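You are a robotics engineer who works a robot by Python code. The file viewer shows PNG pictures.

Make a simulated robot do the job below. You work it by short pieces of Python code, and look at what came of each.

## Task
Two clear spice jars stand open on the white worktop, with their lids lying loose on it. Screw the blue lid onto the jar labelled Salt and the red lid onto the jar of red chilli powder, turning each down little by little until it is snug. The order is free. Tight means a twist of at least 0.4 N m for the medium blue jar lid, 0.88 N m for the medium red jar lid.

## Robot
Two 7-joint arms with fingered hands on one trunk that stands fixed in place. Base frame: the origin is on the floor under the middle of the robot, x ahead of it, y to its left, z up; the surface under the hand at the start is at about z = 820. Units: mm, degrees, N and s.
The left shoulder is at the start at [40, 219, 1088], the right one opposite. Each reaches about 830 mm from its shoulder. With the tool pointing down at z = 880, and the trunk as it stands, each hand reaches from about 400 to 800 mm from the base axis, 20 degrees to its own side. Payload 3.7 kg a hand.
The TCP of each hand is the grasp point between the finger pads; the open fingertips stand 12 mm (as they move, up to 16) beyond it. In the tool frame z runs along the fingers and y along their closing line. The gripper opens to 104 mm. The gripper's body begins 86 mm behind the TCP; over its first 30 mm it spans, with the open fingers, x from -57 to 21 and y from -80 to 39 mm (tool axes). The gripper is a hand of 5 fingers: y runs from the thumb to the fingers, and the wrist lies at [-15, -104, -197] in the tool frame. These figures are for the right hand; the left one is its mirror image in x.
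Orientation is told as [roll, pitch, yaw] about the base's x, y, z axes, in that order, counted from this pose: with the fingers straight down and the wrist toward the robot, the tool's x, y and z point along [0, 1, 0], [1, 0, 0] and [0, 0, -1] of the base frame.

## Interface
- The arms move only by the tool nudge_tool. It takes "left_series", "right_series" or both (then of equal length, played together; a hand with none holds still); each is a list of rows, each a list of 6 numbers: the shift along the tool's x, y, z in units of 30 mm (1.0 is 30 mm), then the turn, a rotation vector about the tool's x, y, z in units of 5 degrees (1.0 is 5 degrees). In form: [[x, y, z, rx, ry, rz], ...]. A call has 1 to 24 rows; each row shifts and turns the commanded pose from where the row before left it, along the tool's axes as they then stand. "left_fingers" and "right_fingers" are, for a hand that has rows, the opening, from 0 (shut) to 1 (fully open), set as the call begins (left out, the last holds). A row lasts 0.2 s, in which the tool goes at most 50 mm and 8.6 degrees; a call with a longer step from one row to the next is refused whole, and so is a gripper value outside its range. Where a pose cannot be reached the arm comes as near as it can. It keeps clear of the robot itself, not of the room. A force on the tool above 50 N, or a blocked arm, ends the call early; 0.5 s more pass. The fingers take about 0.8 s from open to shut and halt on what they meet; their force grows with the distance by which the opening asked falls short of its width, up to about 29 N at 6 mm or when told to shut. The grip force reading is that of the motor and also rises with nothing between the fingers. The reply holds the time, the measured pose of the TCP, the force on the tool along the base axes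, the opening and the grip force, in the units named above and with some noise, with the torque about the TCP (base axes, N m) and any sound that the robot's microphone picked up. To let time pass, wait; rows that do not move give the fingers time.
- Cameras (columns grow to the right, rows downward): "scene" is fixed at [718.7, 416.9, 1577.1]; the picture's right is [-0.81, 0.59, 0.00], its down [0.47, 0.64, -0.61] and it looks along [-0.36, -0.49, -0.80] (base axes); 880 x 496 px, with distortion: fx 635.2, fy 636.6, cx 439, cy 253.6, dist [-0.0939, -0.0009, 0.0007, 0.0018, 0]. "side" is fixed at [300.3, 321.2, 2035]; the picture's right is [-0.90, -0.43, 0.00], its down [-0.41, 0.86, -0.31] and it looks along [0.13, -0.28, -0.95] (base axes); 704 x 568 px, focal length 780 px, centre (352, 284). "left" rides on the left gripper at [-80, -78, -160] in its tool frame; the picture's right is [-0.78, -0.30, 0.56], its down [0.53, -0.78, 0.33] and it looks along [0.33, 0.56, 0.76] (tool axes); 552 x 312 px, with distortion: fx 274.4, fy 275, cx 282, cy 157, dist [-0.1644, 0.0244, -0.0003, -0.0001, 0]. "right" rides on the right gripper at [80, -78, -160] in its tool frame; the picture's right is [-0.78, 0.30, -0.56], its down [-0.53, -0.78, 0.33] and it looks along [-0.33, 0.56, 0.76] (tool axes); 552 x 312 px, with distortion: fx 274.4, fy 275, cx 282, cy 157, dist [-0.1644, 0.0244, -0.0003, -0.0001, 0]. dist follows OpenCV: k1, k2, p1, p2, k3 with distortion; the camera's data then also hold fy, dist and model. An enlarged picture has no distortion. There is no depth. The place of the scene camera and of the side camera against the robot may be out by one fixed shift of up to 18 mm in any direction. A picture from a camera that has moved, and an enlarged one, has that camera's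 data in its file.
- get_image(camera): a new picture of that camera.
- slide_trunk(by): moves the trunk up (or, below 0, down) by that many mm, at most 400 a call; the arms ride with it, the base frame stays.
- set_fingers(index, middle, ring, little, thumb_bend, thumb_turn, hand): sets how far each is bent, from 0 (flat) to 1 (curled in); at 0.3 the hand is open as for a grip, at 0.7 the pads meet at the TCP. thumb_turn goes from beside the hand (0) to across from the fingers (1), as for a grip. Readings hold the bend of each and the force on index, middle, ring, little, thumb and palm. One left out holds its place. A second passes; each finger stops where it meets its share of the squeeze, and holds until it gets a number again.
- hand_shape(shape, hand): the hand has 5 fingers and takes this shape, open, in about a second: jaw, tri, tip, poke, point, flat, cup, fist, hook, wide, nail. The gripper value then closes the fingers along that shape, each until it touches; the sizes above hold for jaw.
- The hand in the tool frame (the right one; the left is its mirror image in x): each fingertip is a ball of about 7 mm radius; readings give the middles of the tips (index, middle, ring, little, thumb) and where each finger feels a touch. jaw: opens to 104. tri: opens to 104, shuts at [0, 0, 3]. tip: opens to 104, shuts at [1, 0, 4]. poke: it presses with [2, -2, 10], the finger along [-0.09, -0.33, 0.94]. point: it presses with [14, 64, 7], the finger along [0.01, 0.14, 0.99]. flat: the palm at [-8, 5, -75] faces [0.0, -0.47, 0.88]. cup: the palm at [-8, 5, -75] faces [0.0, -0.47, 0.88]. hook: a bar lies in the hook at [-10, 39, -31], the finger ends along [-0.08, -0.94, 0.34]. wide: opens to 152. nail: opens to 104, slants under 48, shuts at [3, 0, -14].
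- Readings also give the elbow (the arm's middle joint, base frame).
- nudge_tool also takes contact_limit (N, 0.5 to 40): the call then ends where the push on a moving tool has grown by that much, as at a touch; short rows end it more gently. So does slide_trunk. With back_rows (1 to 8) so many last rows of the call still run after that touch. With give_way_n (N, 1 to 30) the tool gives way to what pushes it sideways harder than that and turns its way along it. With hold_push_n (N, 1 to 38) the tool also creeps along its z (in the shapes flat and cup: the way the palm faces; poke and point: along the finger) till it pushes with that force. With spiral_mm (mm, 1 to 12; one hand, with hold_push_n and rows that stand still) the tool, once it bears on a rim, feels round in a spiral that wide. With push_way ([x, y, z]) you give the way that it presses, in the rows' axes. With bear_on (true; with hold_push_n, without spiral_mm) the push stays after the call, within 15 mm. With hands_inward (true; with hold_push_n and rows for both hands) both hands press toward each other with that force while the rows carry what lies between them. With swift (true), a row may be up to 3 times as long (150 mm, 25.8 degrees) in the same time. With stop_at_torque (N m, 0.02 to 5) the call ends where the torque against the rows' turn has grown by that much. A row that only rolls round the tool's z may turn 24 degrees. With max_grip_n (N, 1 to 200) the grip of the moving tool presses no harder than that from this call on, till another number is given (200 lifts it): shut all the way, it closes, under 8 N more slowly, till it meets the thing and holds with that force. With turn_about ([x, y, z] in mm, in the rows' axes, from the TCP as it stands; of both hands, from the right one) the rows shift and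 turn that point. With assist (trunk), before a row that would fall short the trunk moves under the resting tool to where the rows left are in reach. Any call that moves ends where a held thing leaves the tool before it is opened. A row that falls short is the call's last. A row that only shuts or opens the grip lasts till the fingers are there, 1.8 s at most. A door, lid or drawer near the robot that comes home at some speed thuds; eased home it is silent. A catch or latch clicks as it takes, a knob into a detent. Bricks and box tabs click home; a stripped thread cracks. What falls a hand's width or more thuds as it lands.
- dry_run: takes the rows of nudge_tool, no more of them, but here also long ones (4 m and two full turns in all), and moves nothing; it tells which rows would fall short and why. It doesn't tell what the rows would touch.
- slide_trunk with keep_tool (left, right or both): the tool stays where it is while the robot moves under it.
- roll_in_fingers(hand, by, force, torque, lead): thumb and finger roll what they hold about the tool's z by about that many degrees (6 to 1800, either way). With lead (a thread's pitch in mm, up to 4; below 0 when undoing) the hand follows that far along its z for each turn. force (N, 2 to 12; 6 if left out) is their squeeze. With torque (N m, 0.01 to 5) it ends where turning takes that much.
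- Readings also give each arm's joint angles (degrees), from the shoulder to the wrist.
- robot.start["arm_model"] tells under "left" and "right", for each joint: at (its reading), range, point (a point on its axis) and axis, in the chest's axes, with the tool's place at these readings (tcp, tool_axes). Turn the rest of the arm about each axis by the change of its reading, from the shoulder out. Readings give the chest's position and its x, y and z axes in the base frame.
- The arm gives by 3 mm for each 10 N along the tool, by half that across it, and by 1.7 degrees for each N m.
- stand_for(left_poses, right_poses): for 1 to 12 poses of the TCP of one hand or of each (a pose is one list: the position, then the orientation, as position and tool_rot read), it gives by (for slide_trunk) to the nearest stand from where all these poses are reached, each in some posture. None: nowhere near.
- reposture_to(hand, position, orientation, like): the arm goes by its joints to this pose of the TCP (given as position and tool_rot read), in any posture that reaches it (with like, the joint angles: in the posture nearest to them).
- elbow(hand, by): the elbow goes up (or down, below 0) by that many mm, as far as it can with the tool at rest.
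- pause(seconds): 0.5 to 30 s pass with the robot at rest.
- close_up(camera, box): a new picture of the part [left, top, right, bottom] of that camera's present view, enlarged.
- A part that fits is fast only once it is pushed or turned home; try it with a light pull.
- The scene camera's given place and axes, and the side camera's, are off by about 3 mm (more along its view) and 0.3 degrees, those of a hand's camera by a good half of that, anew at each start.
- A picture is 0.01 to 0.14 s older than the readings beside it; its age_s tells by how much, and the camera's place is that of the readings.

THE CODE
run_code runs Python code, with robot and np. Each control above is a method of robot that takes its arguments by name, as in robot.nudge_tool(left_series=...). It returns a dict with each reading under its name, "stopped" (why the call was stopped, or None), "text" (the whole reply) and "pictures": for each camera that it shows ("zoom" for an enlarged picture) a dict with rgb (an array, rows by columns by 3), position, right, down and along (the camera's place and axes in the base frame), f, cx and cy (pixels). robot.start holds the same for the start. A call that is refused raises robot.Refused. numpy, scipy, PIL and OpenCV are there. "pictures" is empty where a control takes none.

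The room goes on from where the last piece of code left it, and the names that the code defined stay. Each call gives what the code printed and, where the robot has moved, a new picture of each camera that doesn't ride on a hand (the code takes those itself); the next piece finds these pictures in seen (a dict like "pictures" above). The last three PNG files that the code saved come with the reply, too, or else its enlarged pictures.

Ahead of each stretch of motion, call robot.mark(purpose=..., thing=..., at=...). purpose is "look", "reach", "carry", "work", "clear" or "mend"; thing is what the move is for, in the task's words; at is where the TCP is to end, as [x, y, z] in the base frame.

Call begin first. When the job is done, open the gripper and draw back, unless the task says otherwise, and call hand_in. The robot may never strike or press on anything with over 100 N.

Request:
begin()

```text
The code runs in /workdir/runs/start0.
time: 0.0
left_position: [451.1, 260.4, 1077.0]
left_tool_rot: [0.0, 0.0, 0.0]
left_force: [-0.8, 0.0, 0.3]
left_wrist_torque: [0.0, -0.01, 0.04]
left_opening: 103.7
left_finger_force: 0.0
left_shape: jaw
left_bend: [0.3, 0.3, 0.3, 0.3, 0.3, 0.97]
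left_finger forces: [0.0, 0.0, 0.0, 0.1, 0.0, 0.1]
left_fingertips: [[-6.5, 57.7, 2.7], [10.9, 59.4, 3.8], [28.6, 59.9, 0.6], [42.9, 57.3, -18.3], [-0.3, -59.2, 1.6]]
left_joint angles: [78.2, 49.0, -33.0, 114.9, 67.4, -115.3, 45.2]
left_elbow: [254.5, 453.5, 1061.6]
right_position: [485.8, -100.0, 1108.5]
right_tool_rot: [0.0, 0.1, -0.1]
right_force: [0.5, -0.3, 0.3]
right_wrist_torque: [0.04, 0.02, 0.0]
right_opening: 103.5
right_finger_force: 0.1
right_shape: jaw
right_bend: [0.3, 0.3, 0.3, 0.3, 0.3, 0.97]
right_finger forces: [0.1, 0.0, 0.0, 0.0, 0.0, 0.0]
right_fingertips: [[5.5, 57.6, 2.5], [-10.5, 59.0, 4.0], [-27.9, 58.9, 0.1], [-43.2, 57.1, -19.1], [-0.1, -58.9, 2.6]]
right_joint angles: [102.4, 29.5, -62.8, 101.6, -108.9, 107.5, -115.9]
right_elbow: [316.1, -359.2, 1157.4]
trunk travel left (down, up): [-325.0, 146.0]
chest position: [2.1, 0.7, 1086.9]
chest axes: [[1.0, 0.0, -0.0019], [0.0, 1.0, -0.0007], [0.0019, 0.0007, 1.0]]
at 0 s; pictures: scene, side
```

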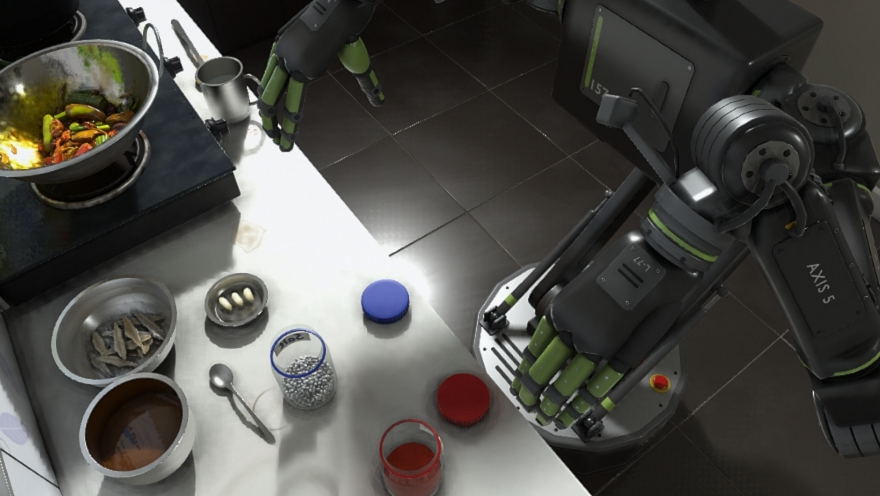

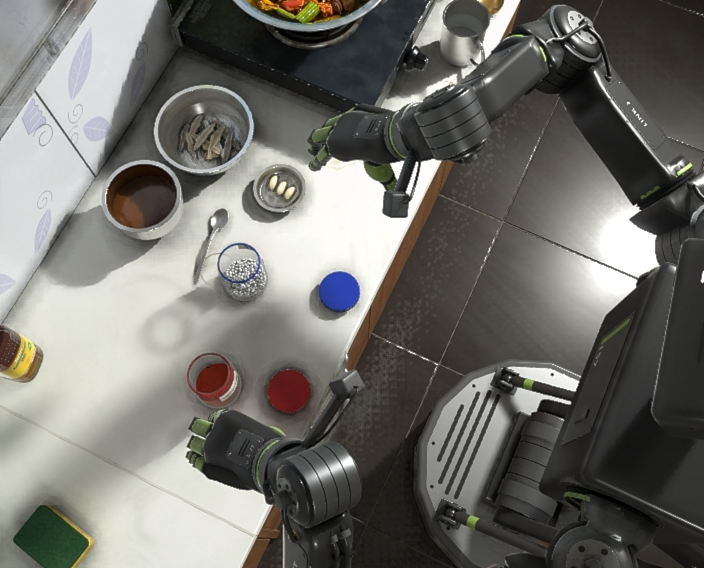

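```python
import json
s=robot.start
print(s.keys())
for k,v in s['pictures'].items():
    print(k,{a:b for a,b in v.items() if a!='rgb'})
print(json.dumps(s['arm_model'],default=str))
from PIL import Image
z=robot.close_up(camera='scene',box=[250,260,520,496]); zs=z['pictures']['zoom']; Image.fromarray(zs['rgb']).save('a.png'); print({a:b for a,b in zs.items() if a!='rgb'}, zs['rgb'].shape)
z=robot.close_up(camera='side',box=[170,225,380,430]); zd=z['pictures']['zoom']; Image.fromarray(zd['rgb']).save('b.png'); print({a:b for a,b in zd.items() if a!='rgb'}, zd['rgb'].shape)
```

```text
dict_keys(['stopped', 'text', 'time', 'left_position', 'left_tool_rot', 'left_force', 'left_wrist_torque', 'left_opening', 'left_finger_force', 'left_shape', 'left_bend', 'left_finger forces', 'left_fingertips', 'left_joint angles', 'left_elbow', 'right_position', 'right_tool_rot', 'right_force', 'right_wrist_torque', 'right_opening', 'right_finger_force', 'right_shape', 'right_bend', 'right_finger forces', 'right_fingertips', 'right_joint angles', 'right_elbow', 'trunk travel left (down, up)', 'chest position', 'chest axes', 'pictures', 'arm_model'])
scene {'position': array([ 718.7,  416.9, 1577.1]), 'right': array([-0.8093,  0.5874,  0.    ]), 'down': array([ 0.4676,  0.6444, -0.6051]), 'along': array([-0.3554, -0.4897, -0.7962]), 'f': 635.2, 'cx': 439.0, 'cy': 253.6, 'fy': 636.6, 'dist': array([-0.0939, -0.0009,  0.0007,  0.0018,  0.    ]), 'model': 'radial', 'age_s': 0.018}
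right {'position': array([ 408.6,  -19.5, 1267.4]), 'right': array([ 0.2981, -0.7772,  0.5543]), 'down': array([-0.777 , -0.5349, -0.3319]), 'along': array([ 0.5544, -0.3317, -0.7633]), 'f': 274.4, 'cx': 282.0, 'cy': 157.0, 'fy': 275.0, 'dist': array([-1.644e-01,  2.440e-02, -3.000e-04, -1.000e-04,  0.000e+00]), 'model': 'radial', 'age_s': 0.016}
left {'position': array([ 373.2,  180.8, 1237.6]), 'right': array([-0.2952, -0.777 , -0.556 ]), 'down': array([-0.7776,  0.5336, -0.3326]), 'along': array([ 0.5551,  0.3342, -0.7618]), 'f': 274.4, 'cx': 282.0, 'cy': 157.0, 'fy': 275.0, 'dist': array([-1.644e-01,  2.440e-02, -3.000e-04, -1.000e-04,  0.000e+00]), 'model': 'radial', 'age_s': 0.017}
side {'position': array([ 300.3,  321.2, 2035. ]), 'right': array([-0.9032, -0.4292,  0.    ]), 'down': array([-0.4076,  0.8577, -0.3134]), 'along': array([ 0.1345, -0.2831, -0.9496]), 'f': 780.3, 'cx': 352.0, 'cy': 284.0, 'age_s': 0.044}
{"left": {"at": [78.15, 49.01, -33.01, 114.87, 67.42, -115.26, 45.19], "range": [[-66.0, 170.0], [-23.0, 147.0], [-147.0, 147.0], [2.0, 144.0], [-164.0, 164.0], [-115.0, 115.0], [-172.0, 172.0]], "point": [[37.9, 149.8, 0.8], [37.9, 218.4, 0.8], [99.0, 290.2, -11.8], [253.1, 450.6, -26.6], [293.0, 401.2, 45.1], [342.8, 273.3, 189.4], [376.0, 273.3, 145.6]], "axis": [[0.0, -1.0, -0.0007], [0.2034, -0.0007, 0.9791], [-0.6423, -0.7549, 0.1329], [0.5089, -0.5496, -0.6625], [-0.25, 0.6421, -0.7247], [-0.5652, -0.7045, -0.4293], [-0.6044, -0.0007, 0.7967]], "slides": [false, false, false, false, false, false, false], "tcp": [447.8, 258.5, -7.5], "tool_axes": [[-0.0002, 1.0, 0.0007], [1.0, 0.0002, 0.0032], [0.0032, 0.0007, -1.0]]}, "right": {"at": [102.4, 29.49, -62.83, 101.59, -108.87, 107.52, -115.85], "range": [[-66.0, 170.0], [-23.0, 147.0], [-147.0, 147.0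], [2.0, 144.0], [-164.0, 164.0], [-115.0, 115.0], [-172.0, 172.0]], "point": [[37.9, -151.4, 0.6], [37.9, -219.9, 0.5], [118.8, -266.8, 18.4], [314.0, -360.6, 71.0], [346.2, -286.8, 123.0], [376.3, -116.2, 221.1], [409.5, -116.2, 177.2]], "axis": [[0.0, -1.0, -0.0007], [0.2167, 0.0007, -0.9762], [0.8498, -0.4923, 0.1883], [-0.4122, -0.398, 0.8196], [0.1512, 0.8572, 0.4923], [-0.7168, 0.438, -0.5425], [0.6036, 0.0004, -0.7973]], "slides": [false, false, false, false, false, false, false], "tcp": [481.2, -101.0, 24.1], "tool_axes": [[0.0015, 1.0, 0.0016], [1.0, -0.0015, 0.0022], [0.0022, 0.0016, -1.0]]}}
{'position': array([ 718.7,  416.9, 1577.1]), 'right': array([-0.8093,  0.5874,  0.    ]), 'down': array([ 0.4676,  0.6444, -0.6051]), 'along': array([-0.3554, -0.4897, -0.7962]), 'f': 1309.6, 'cx': 555.2, 'cy': -13.2, 'age_s': 0.018} (497, 880, 3)
{'position': array([ 300.3,  321.2, 2035. ]), 'right': array([-0.9032, -0.4292,  0.    ]), 'down': array([-0.4076,  0.8577, -0.3134]), 'along': array([ 0.1345, -0.2831, -0.9496]), 'f': 2162.0, 'cx': 565.3, 'cy': 163.5, 'age_s': 0.044} (568, 704, 3)
at 0 s; pictures: a.png, b.png
```

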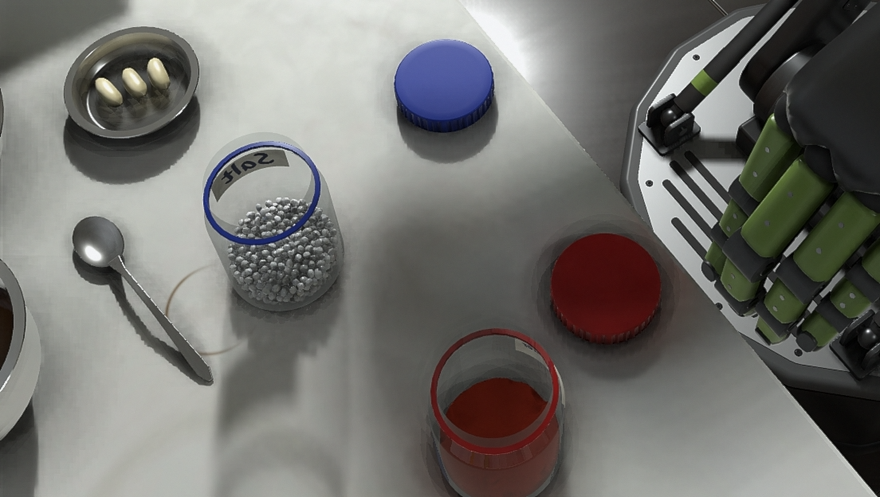

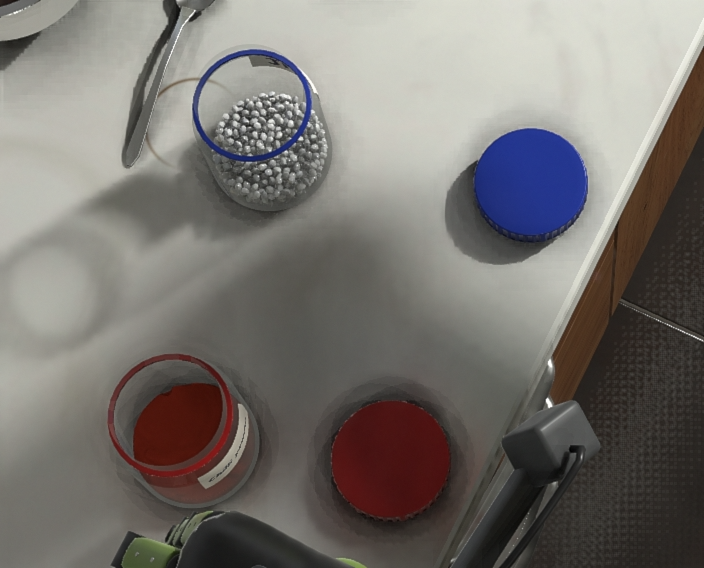

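```python
L=robot.get_image(camera='left')['pictures']['left']; R=robot.get_image(camera='right')['pictures']['right']
Image.fromarray(np.vstack([L['rgb'],R['rgb']])).resize((1104,1248),Image.LANCZOS).save('a.png')
Z={}
for n,cam,box in [('bj_sc','scene',[250,315,370,420]),('rj_sc','scene',[355,400,475,496]),('bl_sc','scene',[345,265,425,335]),('rl_sc','scene',[420,360,505,440]),
  ('bj_sd','side',[195,232,290,312]),('rj_sd','side',[170,340,265,420]),('bl_sd','side',[295,252,385,332]),('rl_sd','side',[245,352,335,432])]:
    Z[n]=robot.close_up(camera=cam,box=box)['pictures']['zoom']
    print(n,Z[n]['rgb'].shape,Z[n]['f'],Z[n]['cx'],Z[n]['cy'])
Image.fromarray(np.vstack([np.hstack([Z['bj_sc']['rgb'],Z['rj_sc']['rgb']]),np.hstack([Z['bl_sc']['rgb'],Z['rl_sc']['rgb']])])).save('b.png')
Image.fromarray(np.vstack([np.hstack([Z['bj_sd']['rgb'],Z['rj_sd']['rgb']]),np.hstack([Z['bl_sd']['rgb'],Z['rl_sd']['rgb']])])).save('c.png')
```

```text
bj_sc (497, 880, 3) 2946.5 1046.1 -284.8
rj_sc (497, 880, 3) 3193.3 563.6 -737.7
bl_sc (497, 880, 3) 4501.2 824.2 -80.7
rl_sc (497, 880, 3) 3894.5 295.0 -652.7
bj_sd (568, 704, 3) 5540.0 1129.5 369.2
rj_sd (568, 704, 3) 5540.0 1307.0 -397.6
bl_sd (568, 704, 3) 5540.0 437.2 227.2
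rl_sd (568, 704, 3) 5540.0 792.2 -482.8
at 0 s; pictures: a.png, b.png, c.png
```

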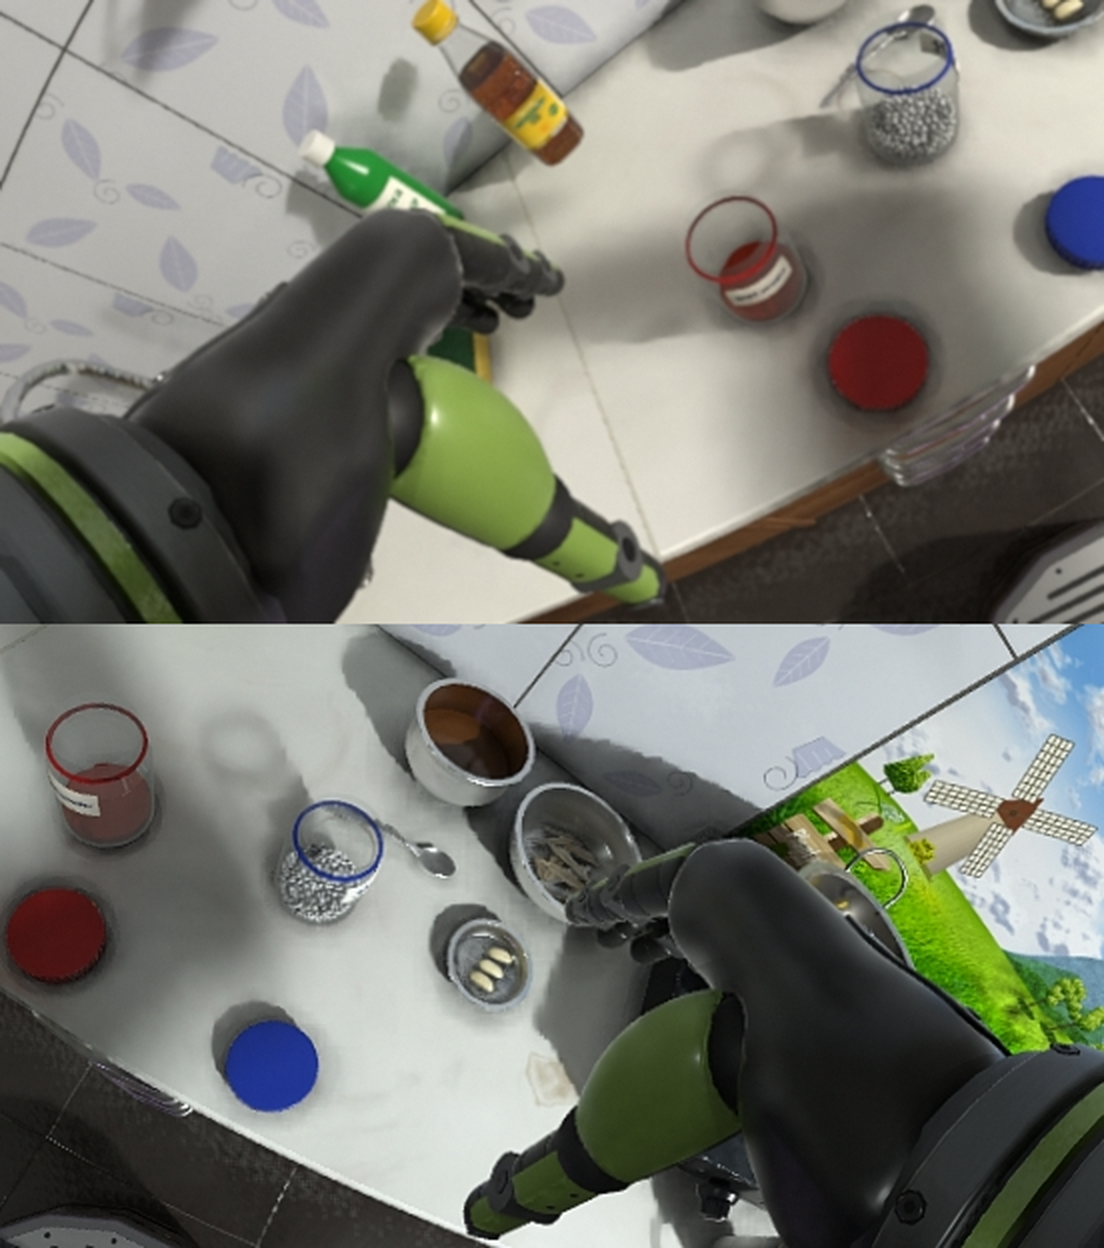

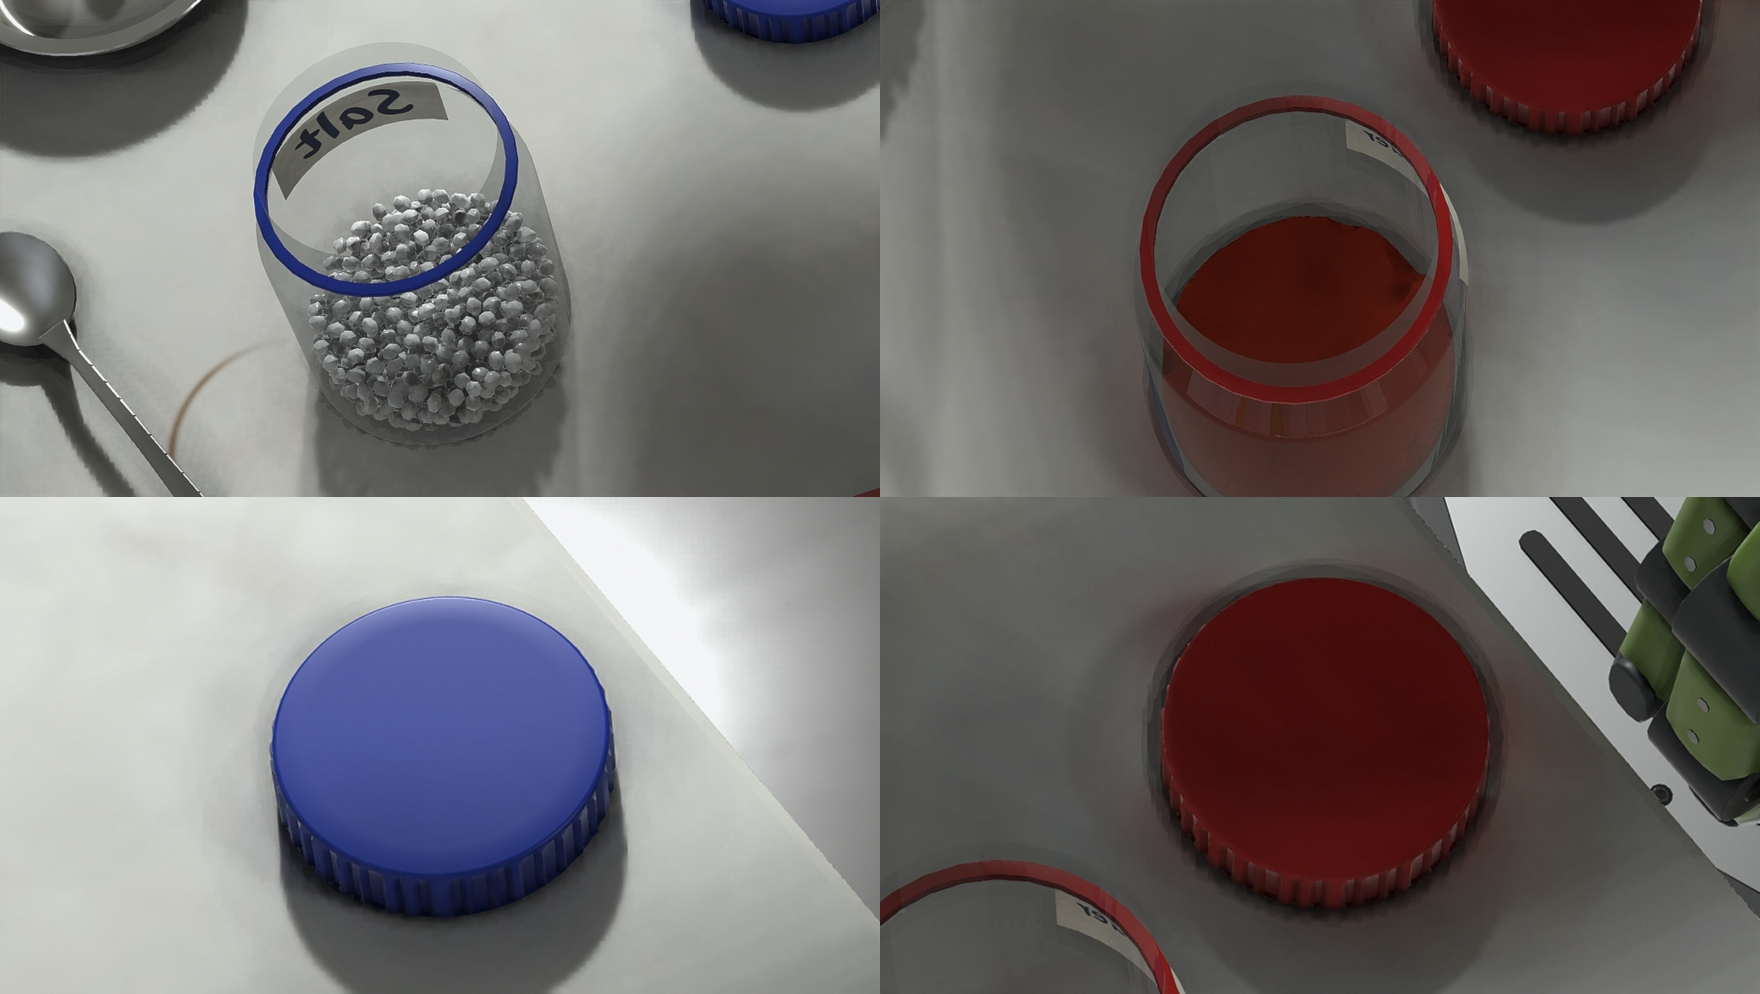

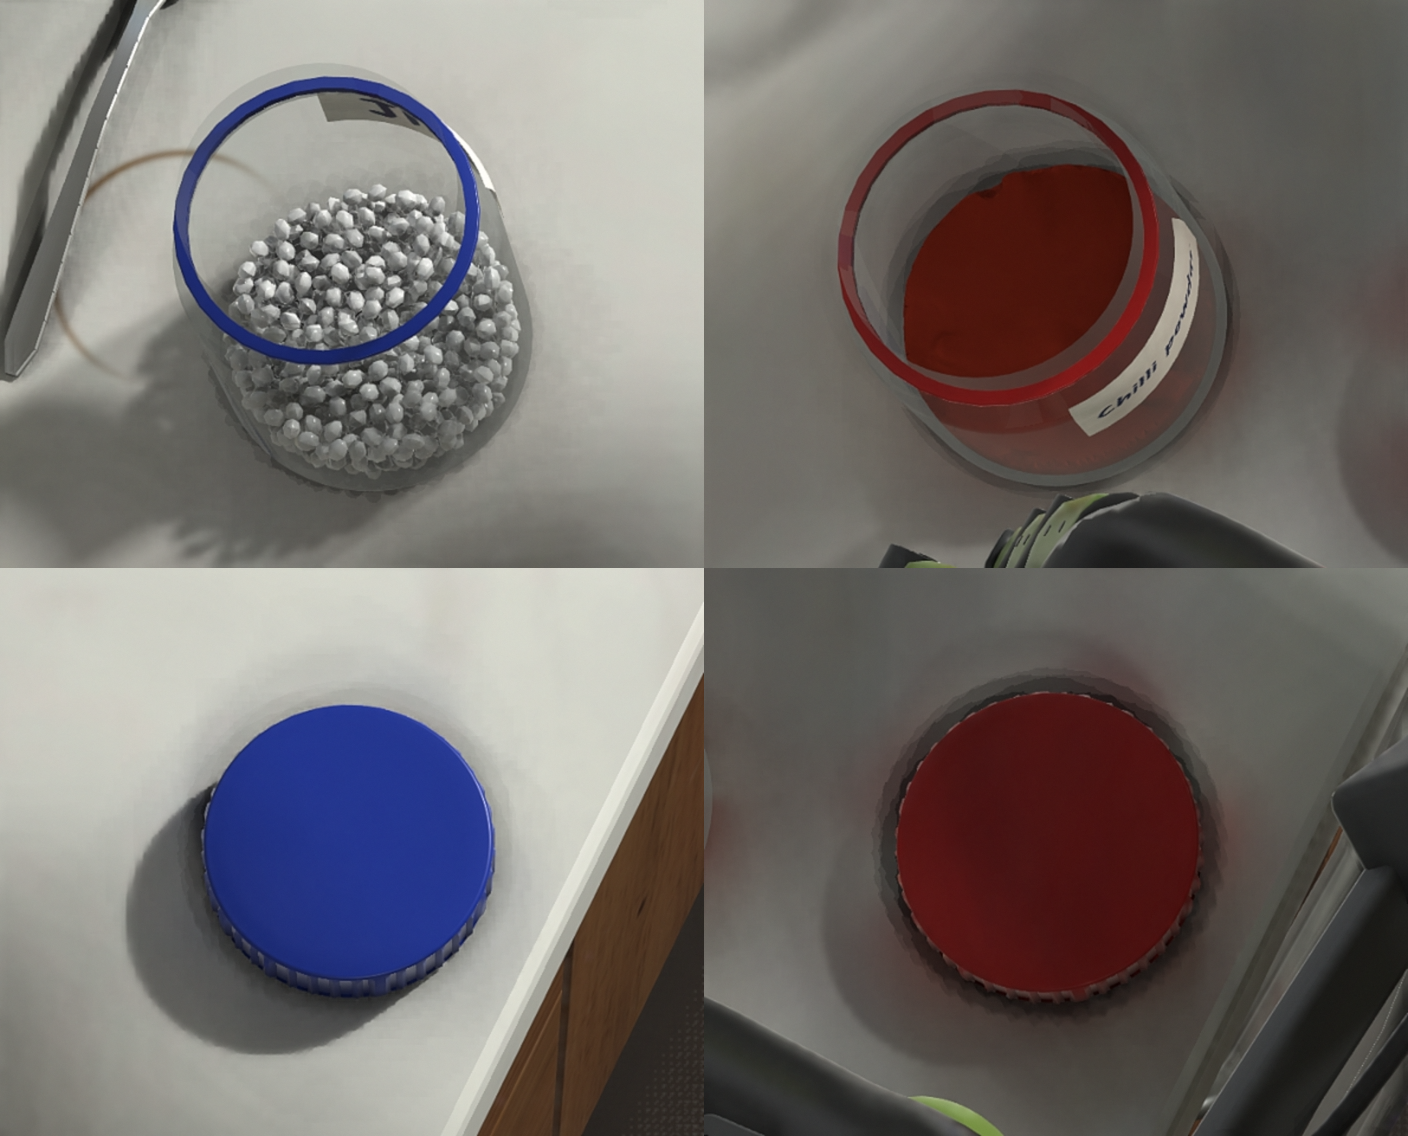

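```python
for n,cam,box in [('bj_L','left',[415,0,495,90]),('rj_L','left',[330,88,420,170]),('bl_L','left',[500,75,552,145]),('rl_L','left',[400,148,480,215]),
  ('bj_R','right',[125,80,205,160]),('rj_R','right',[10,30,95,120]),('bl_R','right',[98,185,175,255]),('rl_R','right',[0,122,70,190])]:
    Z[n]=robot.close_up(camera=cam,box=box)['pictures']['zoom']
    print(n,Z[n]['rgb'].shape,Z[n]['f'],Z[n]['cx'],Z[n]['cy'],Z[n]['position'],Z[n]['along'])
def grid(ns,fn):
    Image.fromarray(np.vstack([np.hstack([Z[ns[0]]['rgb'],Z[ns[1]]['rgb']]),np.hstack([Z[ns[2]]['rgb'],Z[ns[3]]['rgb']])])).save(fn)
grid(['bj_L','rj_L','bl_L','rl_L'],'a.png');grid(['bj_R','rj_R','bl_R','rl_R'],'b.png')
```

```text
bj_L (315, 552, 3) 716.0 -246.1 498.1 [ 373.2  180.8 1237.6] [ 0.5551  0.3342 -0.7618]
rj_L (315, 552, 3) 997.8 -77.6 264.9 [ 373.2  180.8 1237.6] [ 0.5551  0.3342 -0.7618]
bl_L (315, 552, 3) 963.0 -756.0 361.8 [ 373.2  180.8 1237.6] [ 0.5551  0.3342 -0.7618]
rl_L (315, 552, 3) 1159.3 -448.4 41.4 [ 373.2  180.8 1237.6] [ 0.5551  0.3342 -0.7618]
bj_R (315, 552, 3) 1004.2 728.1 302.5 [ 408.6  -19.5 1267.4] [ 0.5544 -0.3317 -0.7633]
rj_R (315, 552, 3) 692.9 969.4 416.5 [ 408.6  -19.5 1267.4] [ 0.5544 -0.3317 -0.7633]
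bl_R (315, 552, 3) 1069.5 891.4 -112.3 [ 408.6  -19.5 1267.4] [ 0.5544 -0.3317 -0.7633]
rl_R (315, 552, 3) 1004.2 1364.8 161.2 [ 408.6  -19.5 1267.4] [ 0.5544 -0.3317 -0.7633]
at 0 s; pictures: a.png, b.png
```

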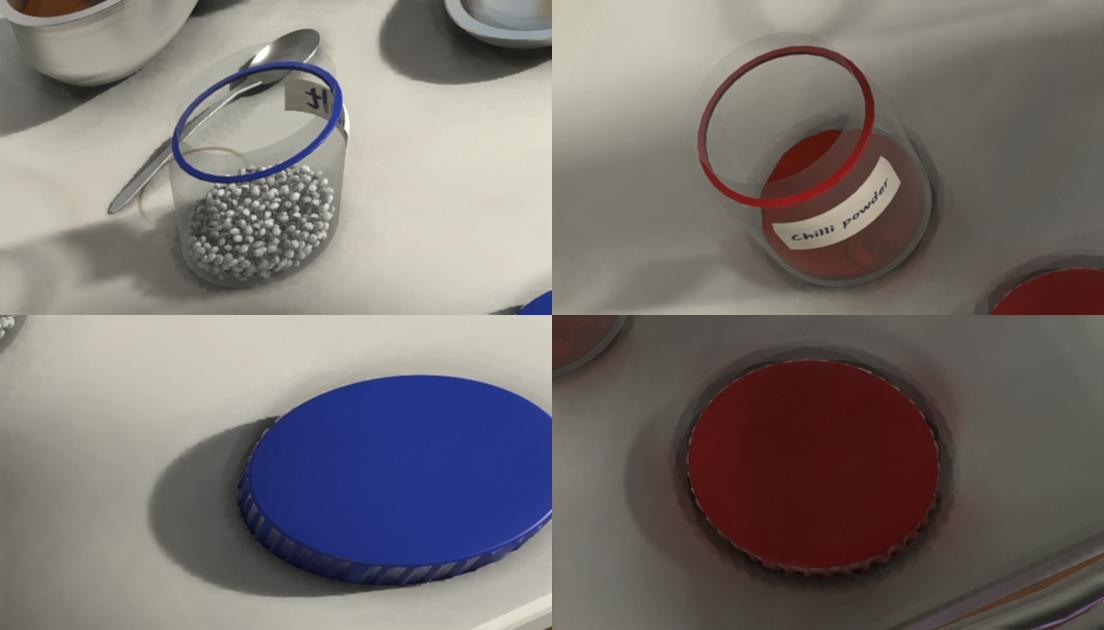

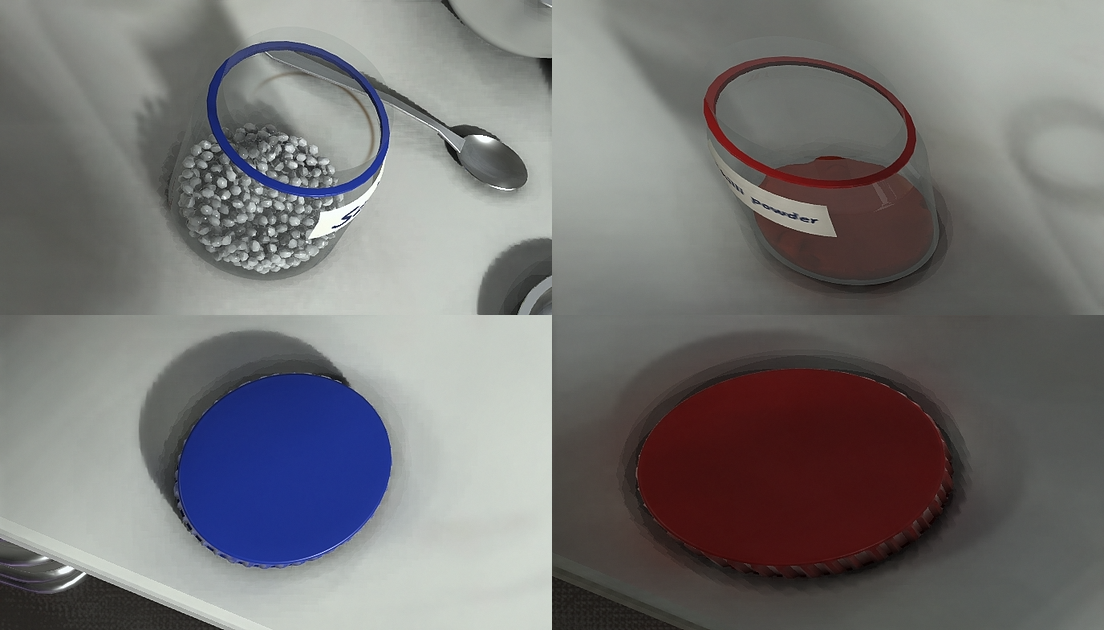

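```python
import cv2
from scipy.optimize import least_squares
from scipy.spatial.transform import Rotation as Rot
from scipy import ndimage as ndi
np.set_printoptions(precision=2,suppress=True,linewidth=150)
def proj(c,P,shift=0):
    P=np.atleast_2d(P)-(c['position']+shift)
    x=P@c['right']/(P@c['along']); y=P@c['down']/(P@c['along'])
    if 'dist' in c and c['dist'] is not None:
        k1,k2,p1,p2,k3=c['dist']; r2=x*x+y*y; g=1+k1*r2+k2*r2*r2+k3*r2**3
        x,y=x*g+2*p1*x*y+p2*(r2+2*x*x), y*g+p1*(r2+2*y*y)+2*p2*x*y
    return np.c_[c['cx']+c['f']*x,c['cy']+c.get('fy',c['f'])*y]
def ray(c,u,v):
    x=(u-c['cx'])/c['f']; y=(v-c['cy'])/c.get('fy',c['f'])
    if 'dist' in c and c['dist'] is not None:
        K=np.array([[c['f'],0,c['cx']],[0,c['fy'],c['cy']],[0,0,1]])
        x,y=cv2.undistortPoints(np.array([[[u,v]]],float),K,np.array(c['dist']))[0,0]
    d=c['along']+x*c['right']+y*c['down']; return d/np.linalg.norm(d)
def onz(c,u,v,z,shift=0):
    d=ray(c,u,v); p=c['position']+shift; return p+d*(z-p[2])/d[2]
def tri(obs):
    A=np.zeros((3,3));b=np.zeros(3)
    for c,u,v in obs:
        d=ray(c,u,v);M=np.eye(3)-np.outer(d,d);A+=M;b+=M@c['position']
    P=np.linalg.solve(A,b)
    return P,[round(np.linalg.norm(np.cross(P-c['position'],ray(c,u,v))),1) for c,u,v in obs]
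cen={'bj':{'sc':(386,179),'sd':(327,220),'L':(257,122),'R':(298,119)},
'rj':{'sc':(416,249),'sd':(294,247),'L':(234,126),'R':(258,122)},
'bl':{'sc':(441,239),'sd':(349,274),'L':(408,155),'R':(285,154)},
'rl':{'sc':(446,231),'sd':(344,273),'L':(262,148),'R':(241,151)}}
for o in cen:
    for g in (['L','R'],['sc','sd']):
        print(o,g,tri([(Z[o+'_'+k],*cen[o][k]) for k in g]))
```

```text
bj ['L', 'R'] (array([623.07,  17.84, 913.75]), [np.float64(0.5), np.float64(0.5)])
bj ['sc', 'sd'] (array([639.04,  21.09, 891.37]), [np.float64(4.4), np.float64(4.4)])
rj ['L', 'R'] (array([581.13, 187.  , 913.12]), [np.float64(0.4), np.float64(0.4)])
rj ['sc', 'sd'] (array([595.59, 196.43, 886.27]), [np.float64(3.0), np.float64(3.0)])
bl ['L', 'R'] (array([479.19, -28.36, 841.62]), [np.float64(0.2), np.float64(0.2)])
bl ['sc', 'sd'] (array([488.21, -25.65, 818.99]), [np.float64(3.8), np.float64(3.8)])
rl ['L', 'R'] (array([479.16, 148.32, 841.17]), [np.float64(0.1), np.float64(0.1)])
rl ['sc', 'sd'] (array([488.39, 157.24, 814.17]), [np.float64(2.6), np.float64(2.6)])
at 0 s; pictures: none, as the robot has not moved
```

```python
def circ(C,r,n=90,nrm=None):
    t=np.linspace(0,2*np.pi,n,endpoint=False)
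    P=np.c_[r*np.cos(t),r*np.sin(t),0*t]
    if nrm is not None: P=Rot.from_rotvec(nrm).apply(P)
    return np.array(C)+P
def chroma(img,col):
    a=img.astype(float)+3
    if col=='b': return (a[...,2]-(a[...,0]+a[...,1])/2)/a.sum(2)
    return (a[...,0]-(a[...,2]+a[...,1])/2)/a.sum(2)
def edgepts(c,C,r,col,w=6,shift=0,sign=1):
    ch=ndi.gaussian_filter(chroma(c['rgb'],col),0.7)
    p=proj(c,circ(C,r),shift); q=proj(c,circ(C,r+1),shift); out=[]
    tg=np.roll(p,-1,0)-np.roll(p,1,0); n=np.c_[tg[:,1],-tg[:,0]]; n/=np.linalg.norm(n,axis=1)[:,None]
    n*=np.sign(((q-p)*n).sum(1))[:,None]
    s=np.arange(-w,w+.01,.25)
    for a,b in zip(p,n):
        xy=a+s[:,None]*b
        if xy.min()<1 or xy[:,0].max()>ch.shape[1]-2 or xy[:,1].max()>ch.shape[0]-2: continue
        v=ndi.map_coordinates(ch,[xy[:,1]-.5,xy[:,0]-.5],order=1); g=-np.gradient(v)*sign
        i=g.argmax()
        if g[i]>0.01 and 0<i<len(s)-1: out.append(xy[i])
    return np.array(out)
def fitc(cs,C,r,col,w=8):
    for it in range(3):
        E=[edgepts(c,C,r,col,w if it==0 else 4) for c in cs]
        def res(x):
            return np.concatenate([[np.linalg.norm(onz(c,u,v,x[2])[:2]-x[:2])-x[3] for u,v in e] for c,e in zip(cs,E)])
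        o=least_squares(res,[*C,r],loss='soft_l1',f_scale=.2); C=o.x[:3]; r=o.x[3]
    return C,r,np.median(abs(o.fun))
G={}
for o,C,r,col in [('bj',[623,17.8,913.7],31,'b'),('rj',[581,187,913],32,'r'),('bl',[479.2,-28.4,841.5],32,'b'),('rl',[479.2,148.3,841.2],33.5,'r')]:
    G[o]=fitc([Z[o+'_L'],Z[o+'_R']],C,r,col); print(o,G[o])
def draw(c,items,sc=1,shift=0):
    im=cv2.resize(c['rgb'],None,fx=sc,fy=sc,interpolation=cv2.INTER_CUBIC).copy()
    for P,col in items:
        for u,v in proj(c,P,shift): cv2.circle(im,(int(u*sc),int(v*sc)),1,col,-1)
    return im
ims=[]
for o in ['bj','rj']:
    C,r,_=G[o]
    ims.append(np.hstack([draw(Z[o+'_'+k],[(circ(C,r),(0,255,0)),(circ([C[0],C[1],822],r+3),(255,255,0)),(circ([C[0],C[1],895],r+3),(0,255,255))],1.6) for k in 'LR']))
Image.fromarray(np.vstack(ims)).save('a.png')
ims=[]
for o in ['bl','rl']:
    C,r,_=G[o]
    ims.append(np.hstack([draw(Z[o+'_'+k],[(circ(C,r),(0,255,0)),(circ([C[0],C[1],822],r),(255,255,0))],1.6) for k in 'LR']))
Image.fromarray(np.vstack(ims)).save('b.png')
```

```text
bj (array([626.69,  17.26, 910.7 ]), np.float64(32.59007338841391), np.float64(0.5230100578055819))
rj (array([585.04, 188.14, 908.85]), np.float64(32.791133466998986), np.float64(0.37733063448718696))
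bl (array([481.2 , -29.16, 838.38]), np.float64(32.44603990374467), np.float64(0.18162129302771746))
rl (array([481.57, 149.21, 836.22]), np.float64(32.58761450260694), np.float64(0.17331934306429275))
at 0 s; pictures: a.png, b.png
```

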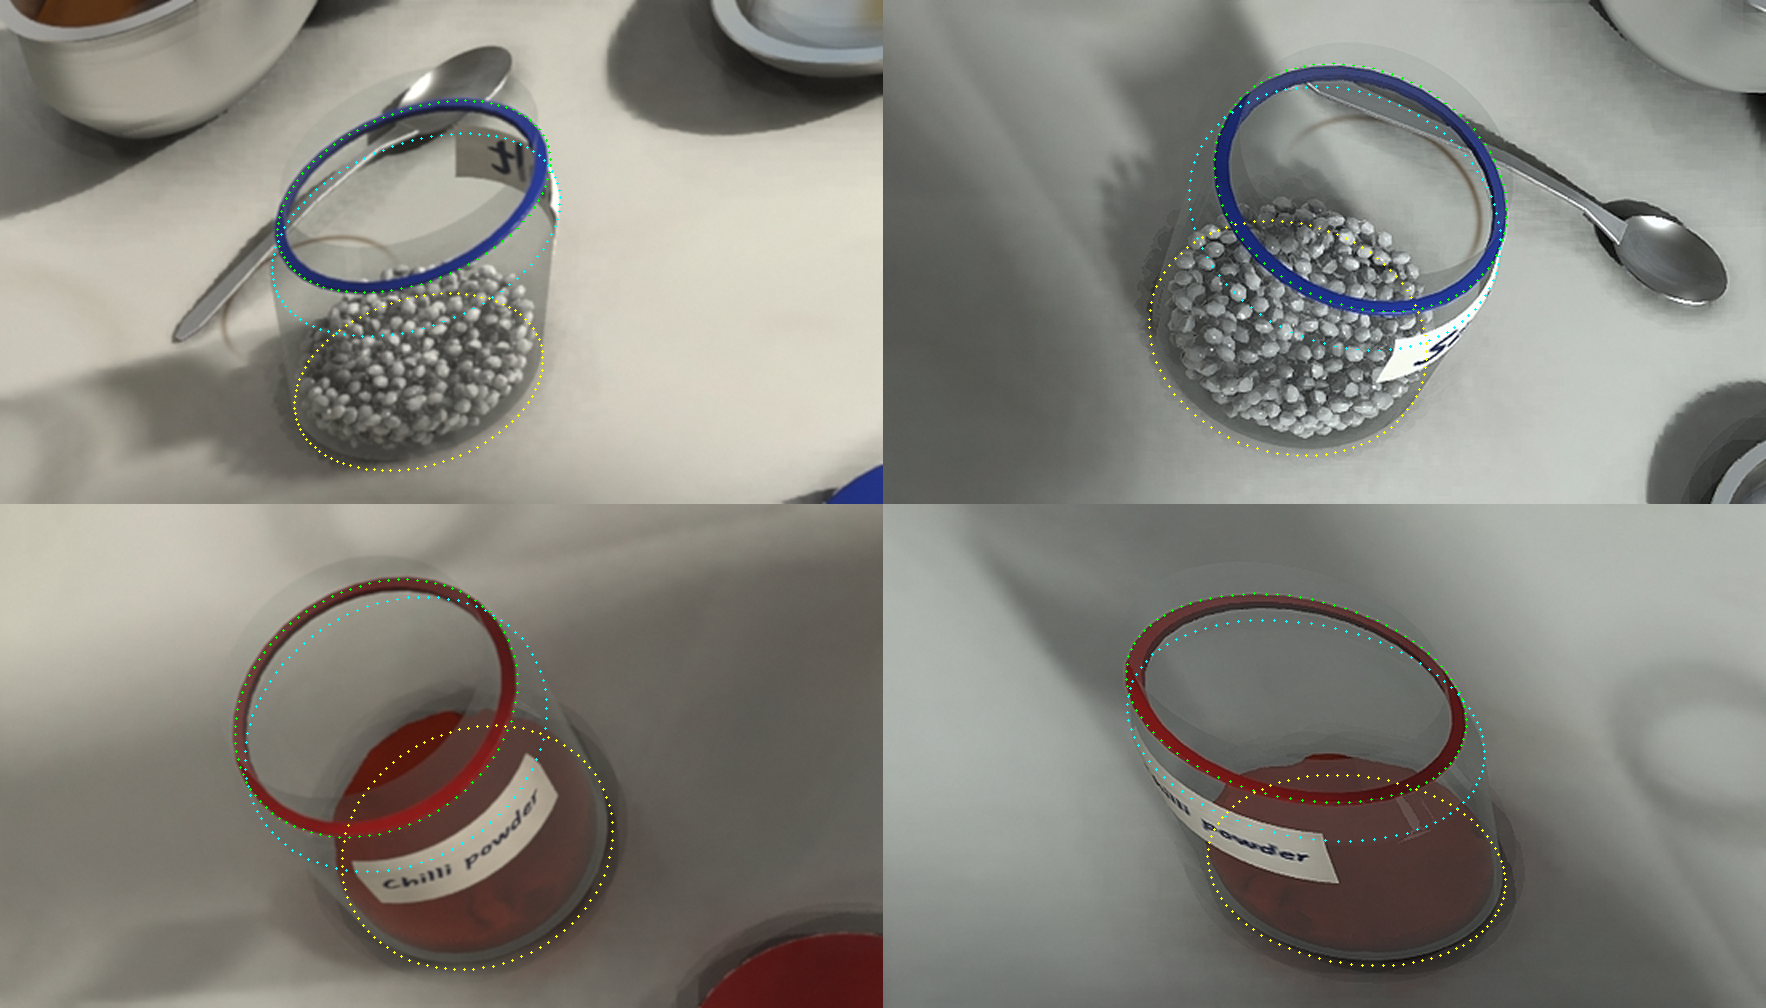

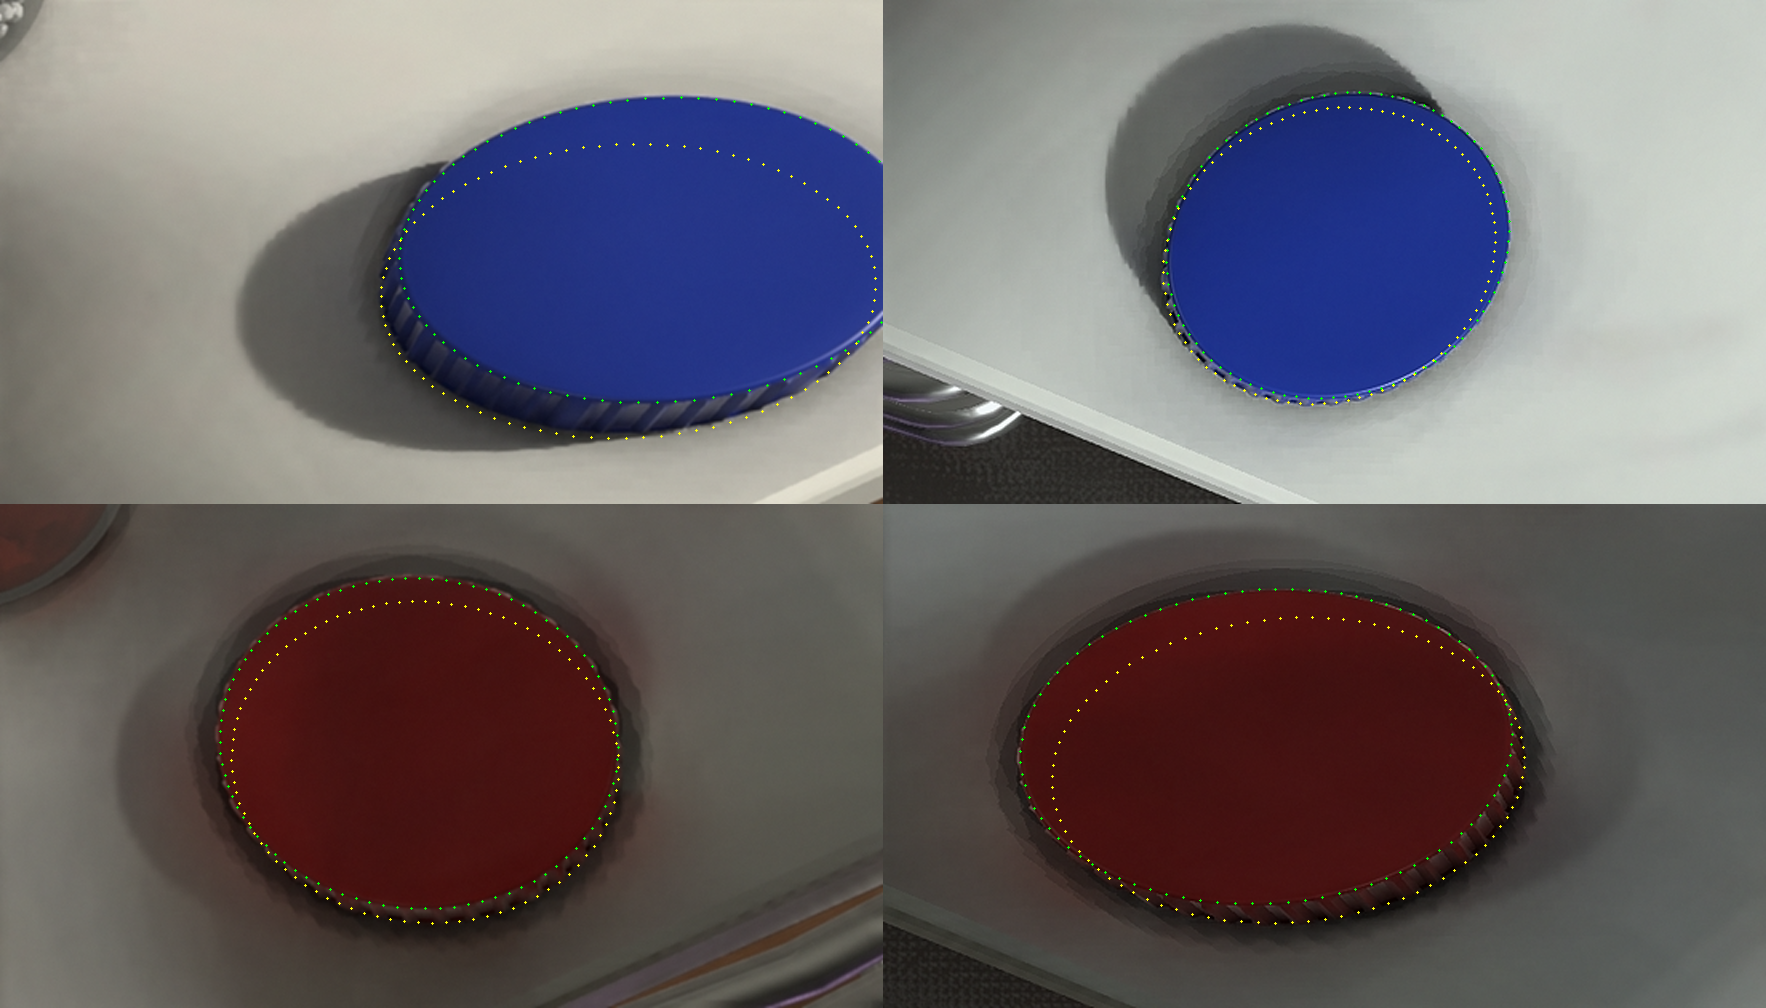

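```python
def enh(img,lo=None,hi=None,sc=1):
    g=cv2.cvtColor(img,cv2.COLOR_RGB2GRAY).astype(float)
    g=ndi.gaussian_filter(g,0.8); d=g-ndi.median_filter(g,31)
    o=np.clip(128+d*10,0,255).astype(np.uint8)
    return cv2.resize(o,None,fx=sc,fy=sc,interpolation=cv2.INTER_CUBIC)
Image.fromarray(np.vstack([np.hstack([enh(Z['bj_sc']['rgb']),enh(Z['rj_sc']['rgb'])])])).save('a.png')
Image.fromarray(np.vstack([np.hstack([enh(Z[o+'_'+k]['rgb'],sc=1.6) for k in 'LR']) for o in ['bj','rj']])).save('b.png')
Image.fromarray(np.hstack([enh(Z['bj_sd']['rgb']),enh(Z['rj_sd']['rgb'])])).save('c.png')
```

```text
at 0 s; pictures: a.png, b.png, c.png
```

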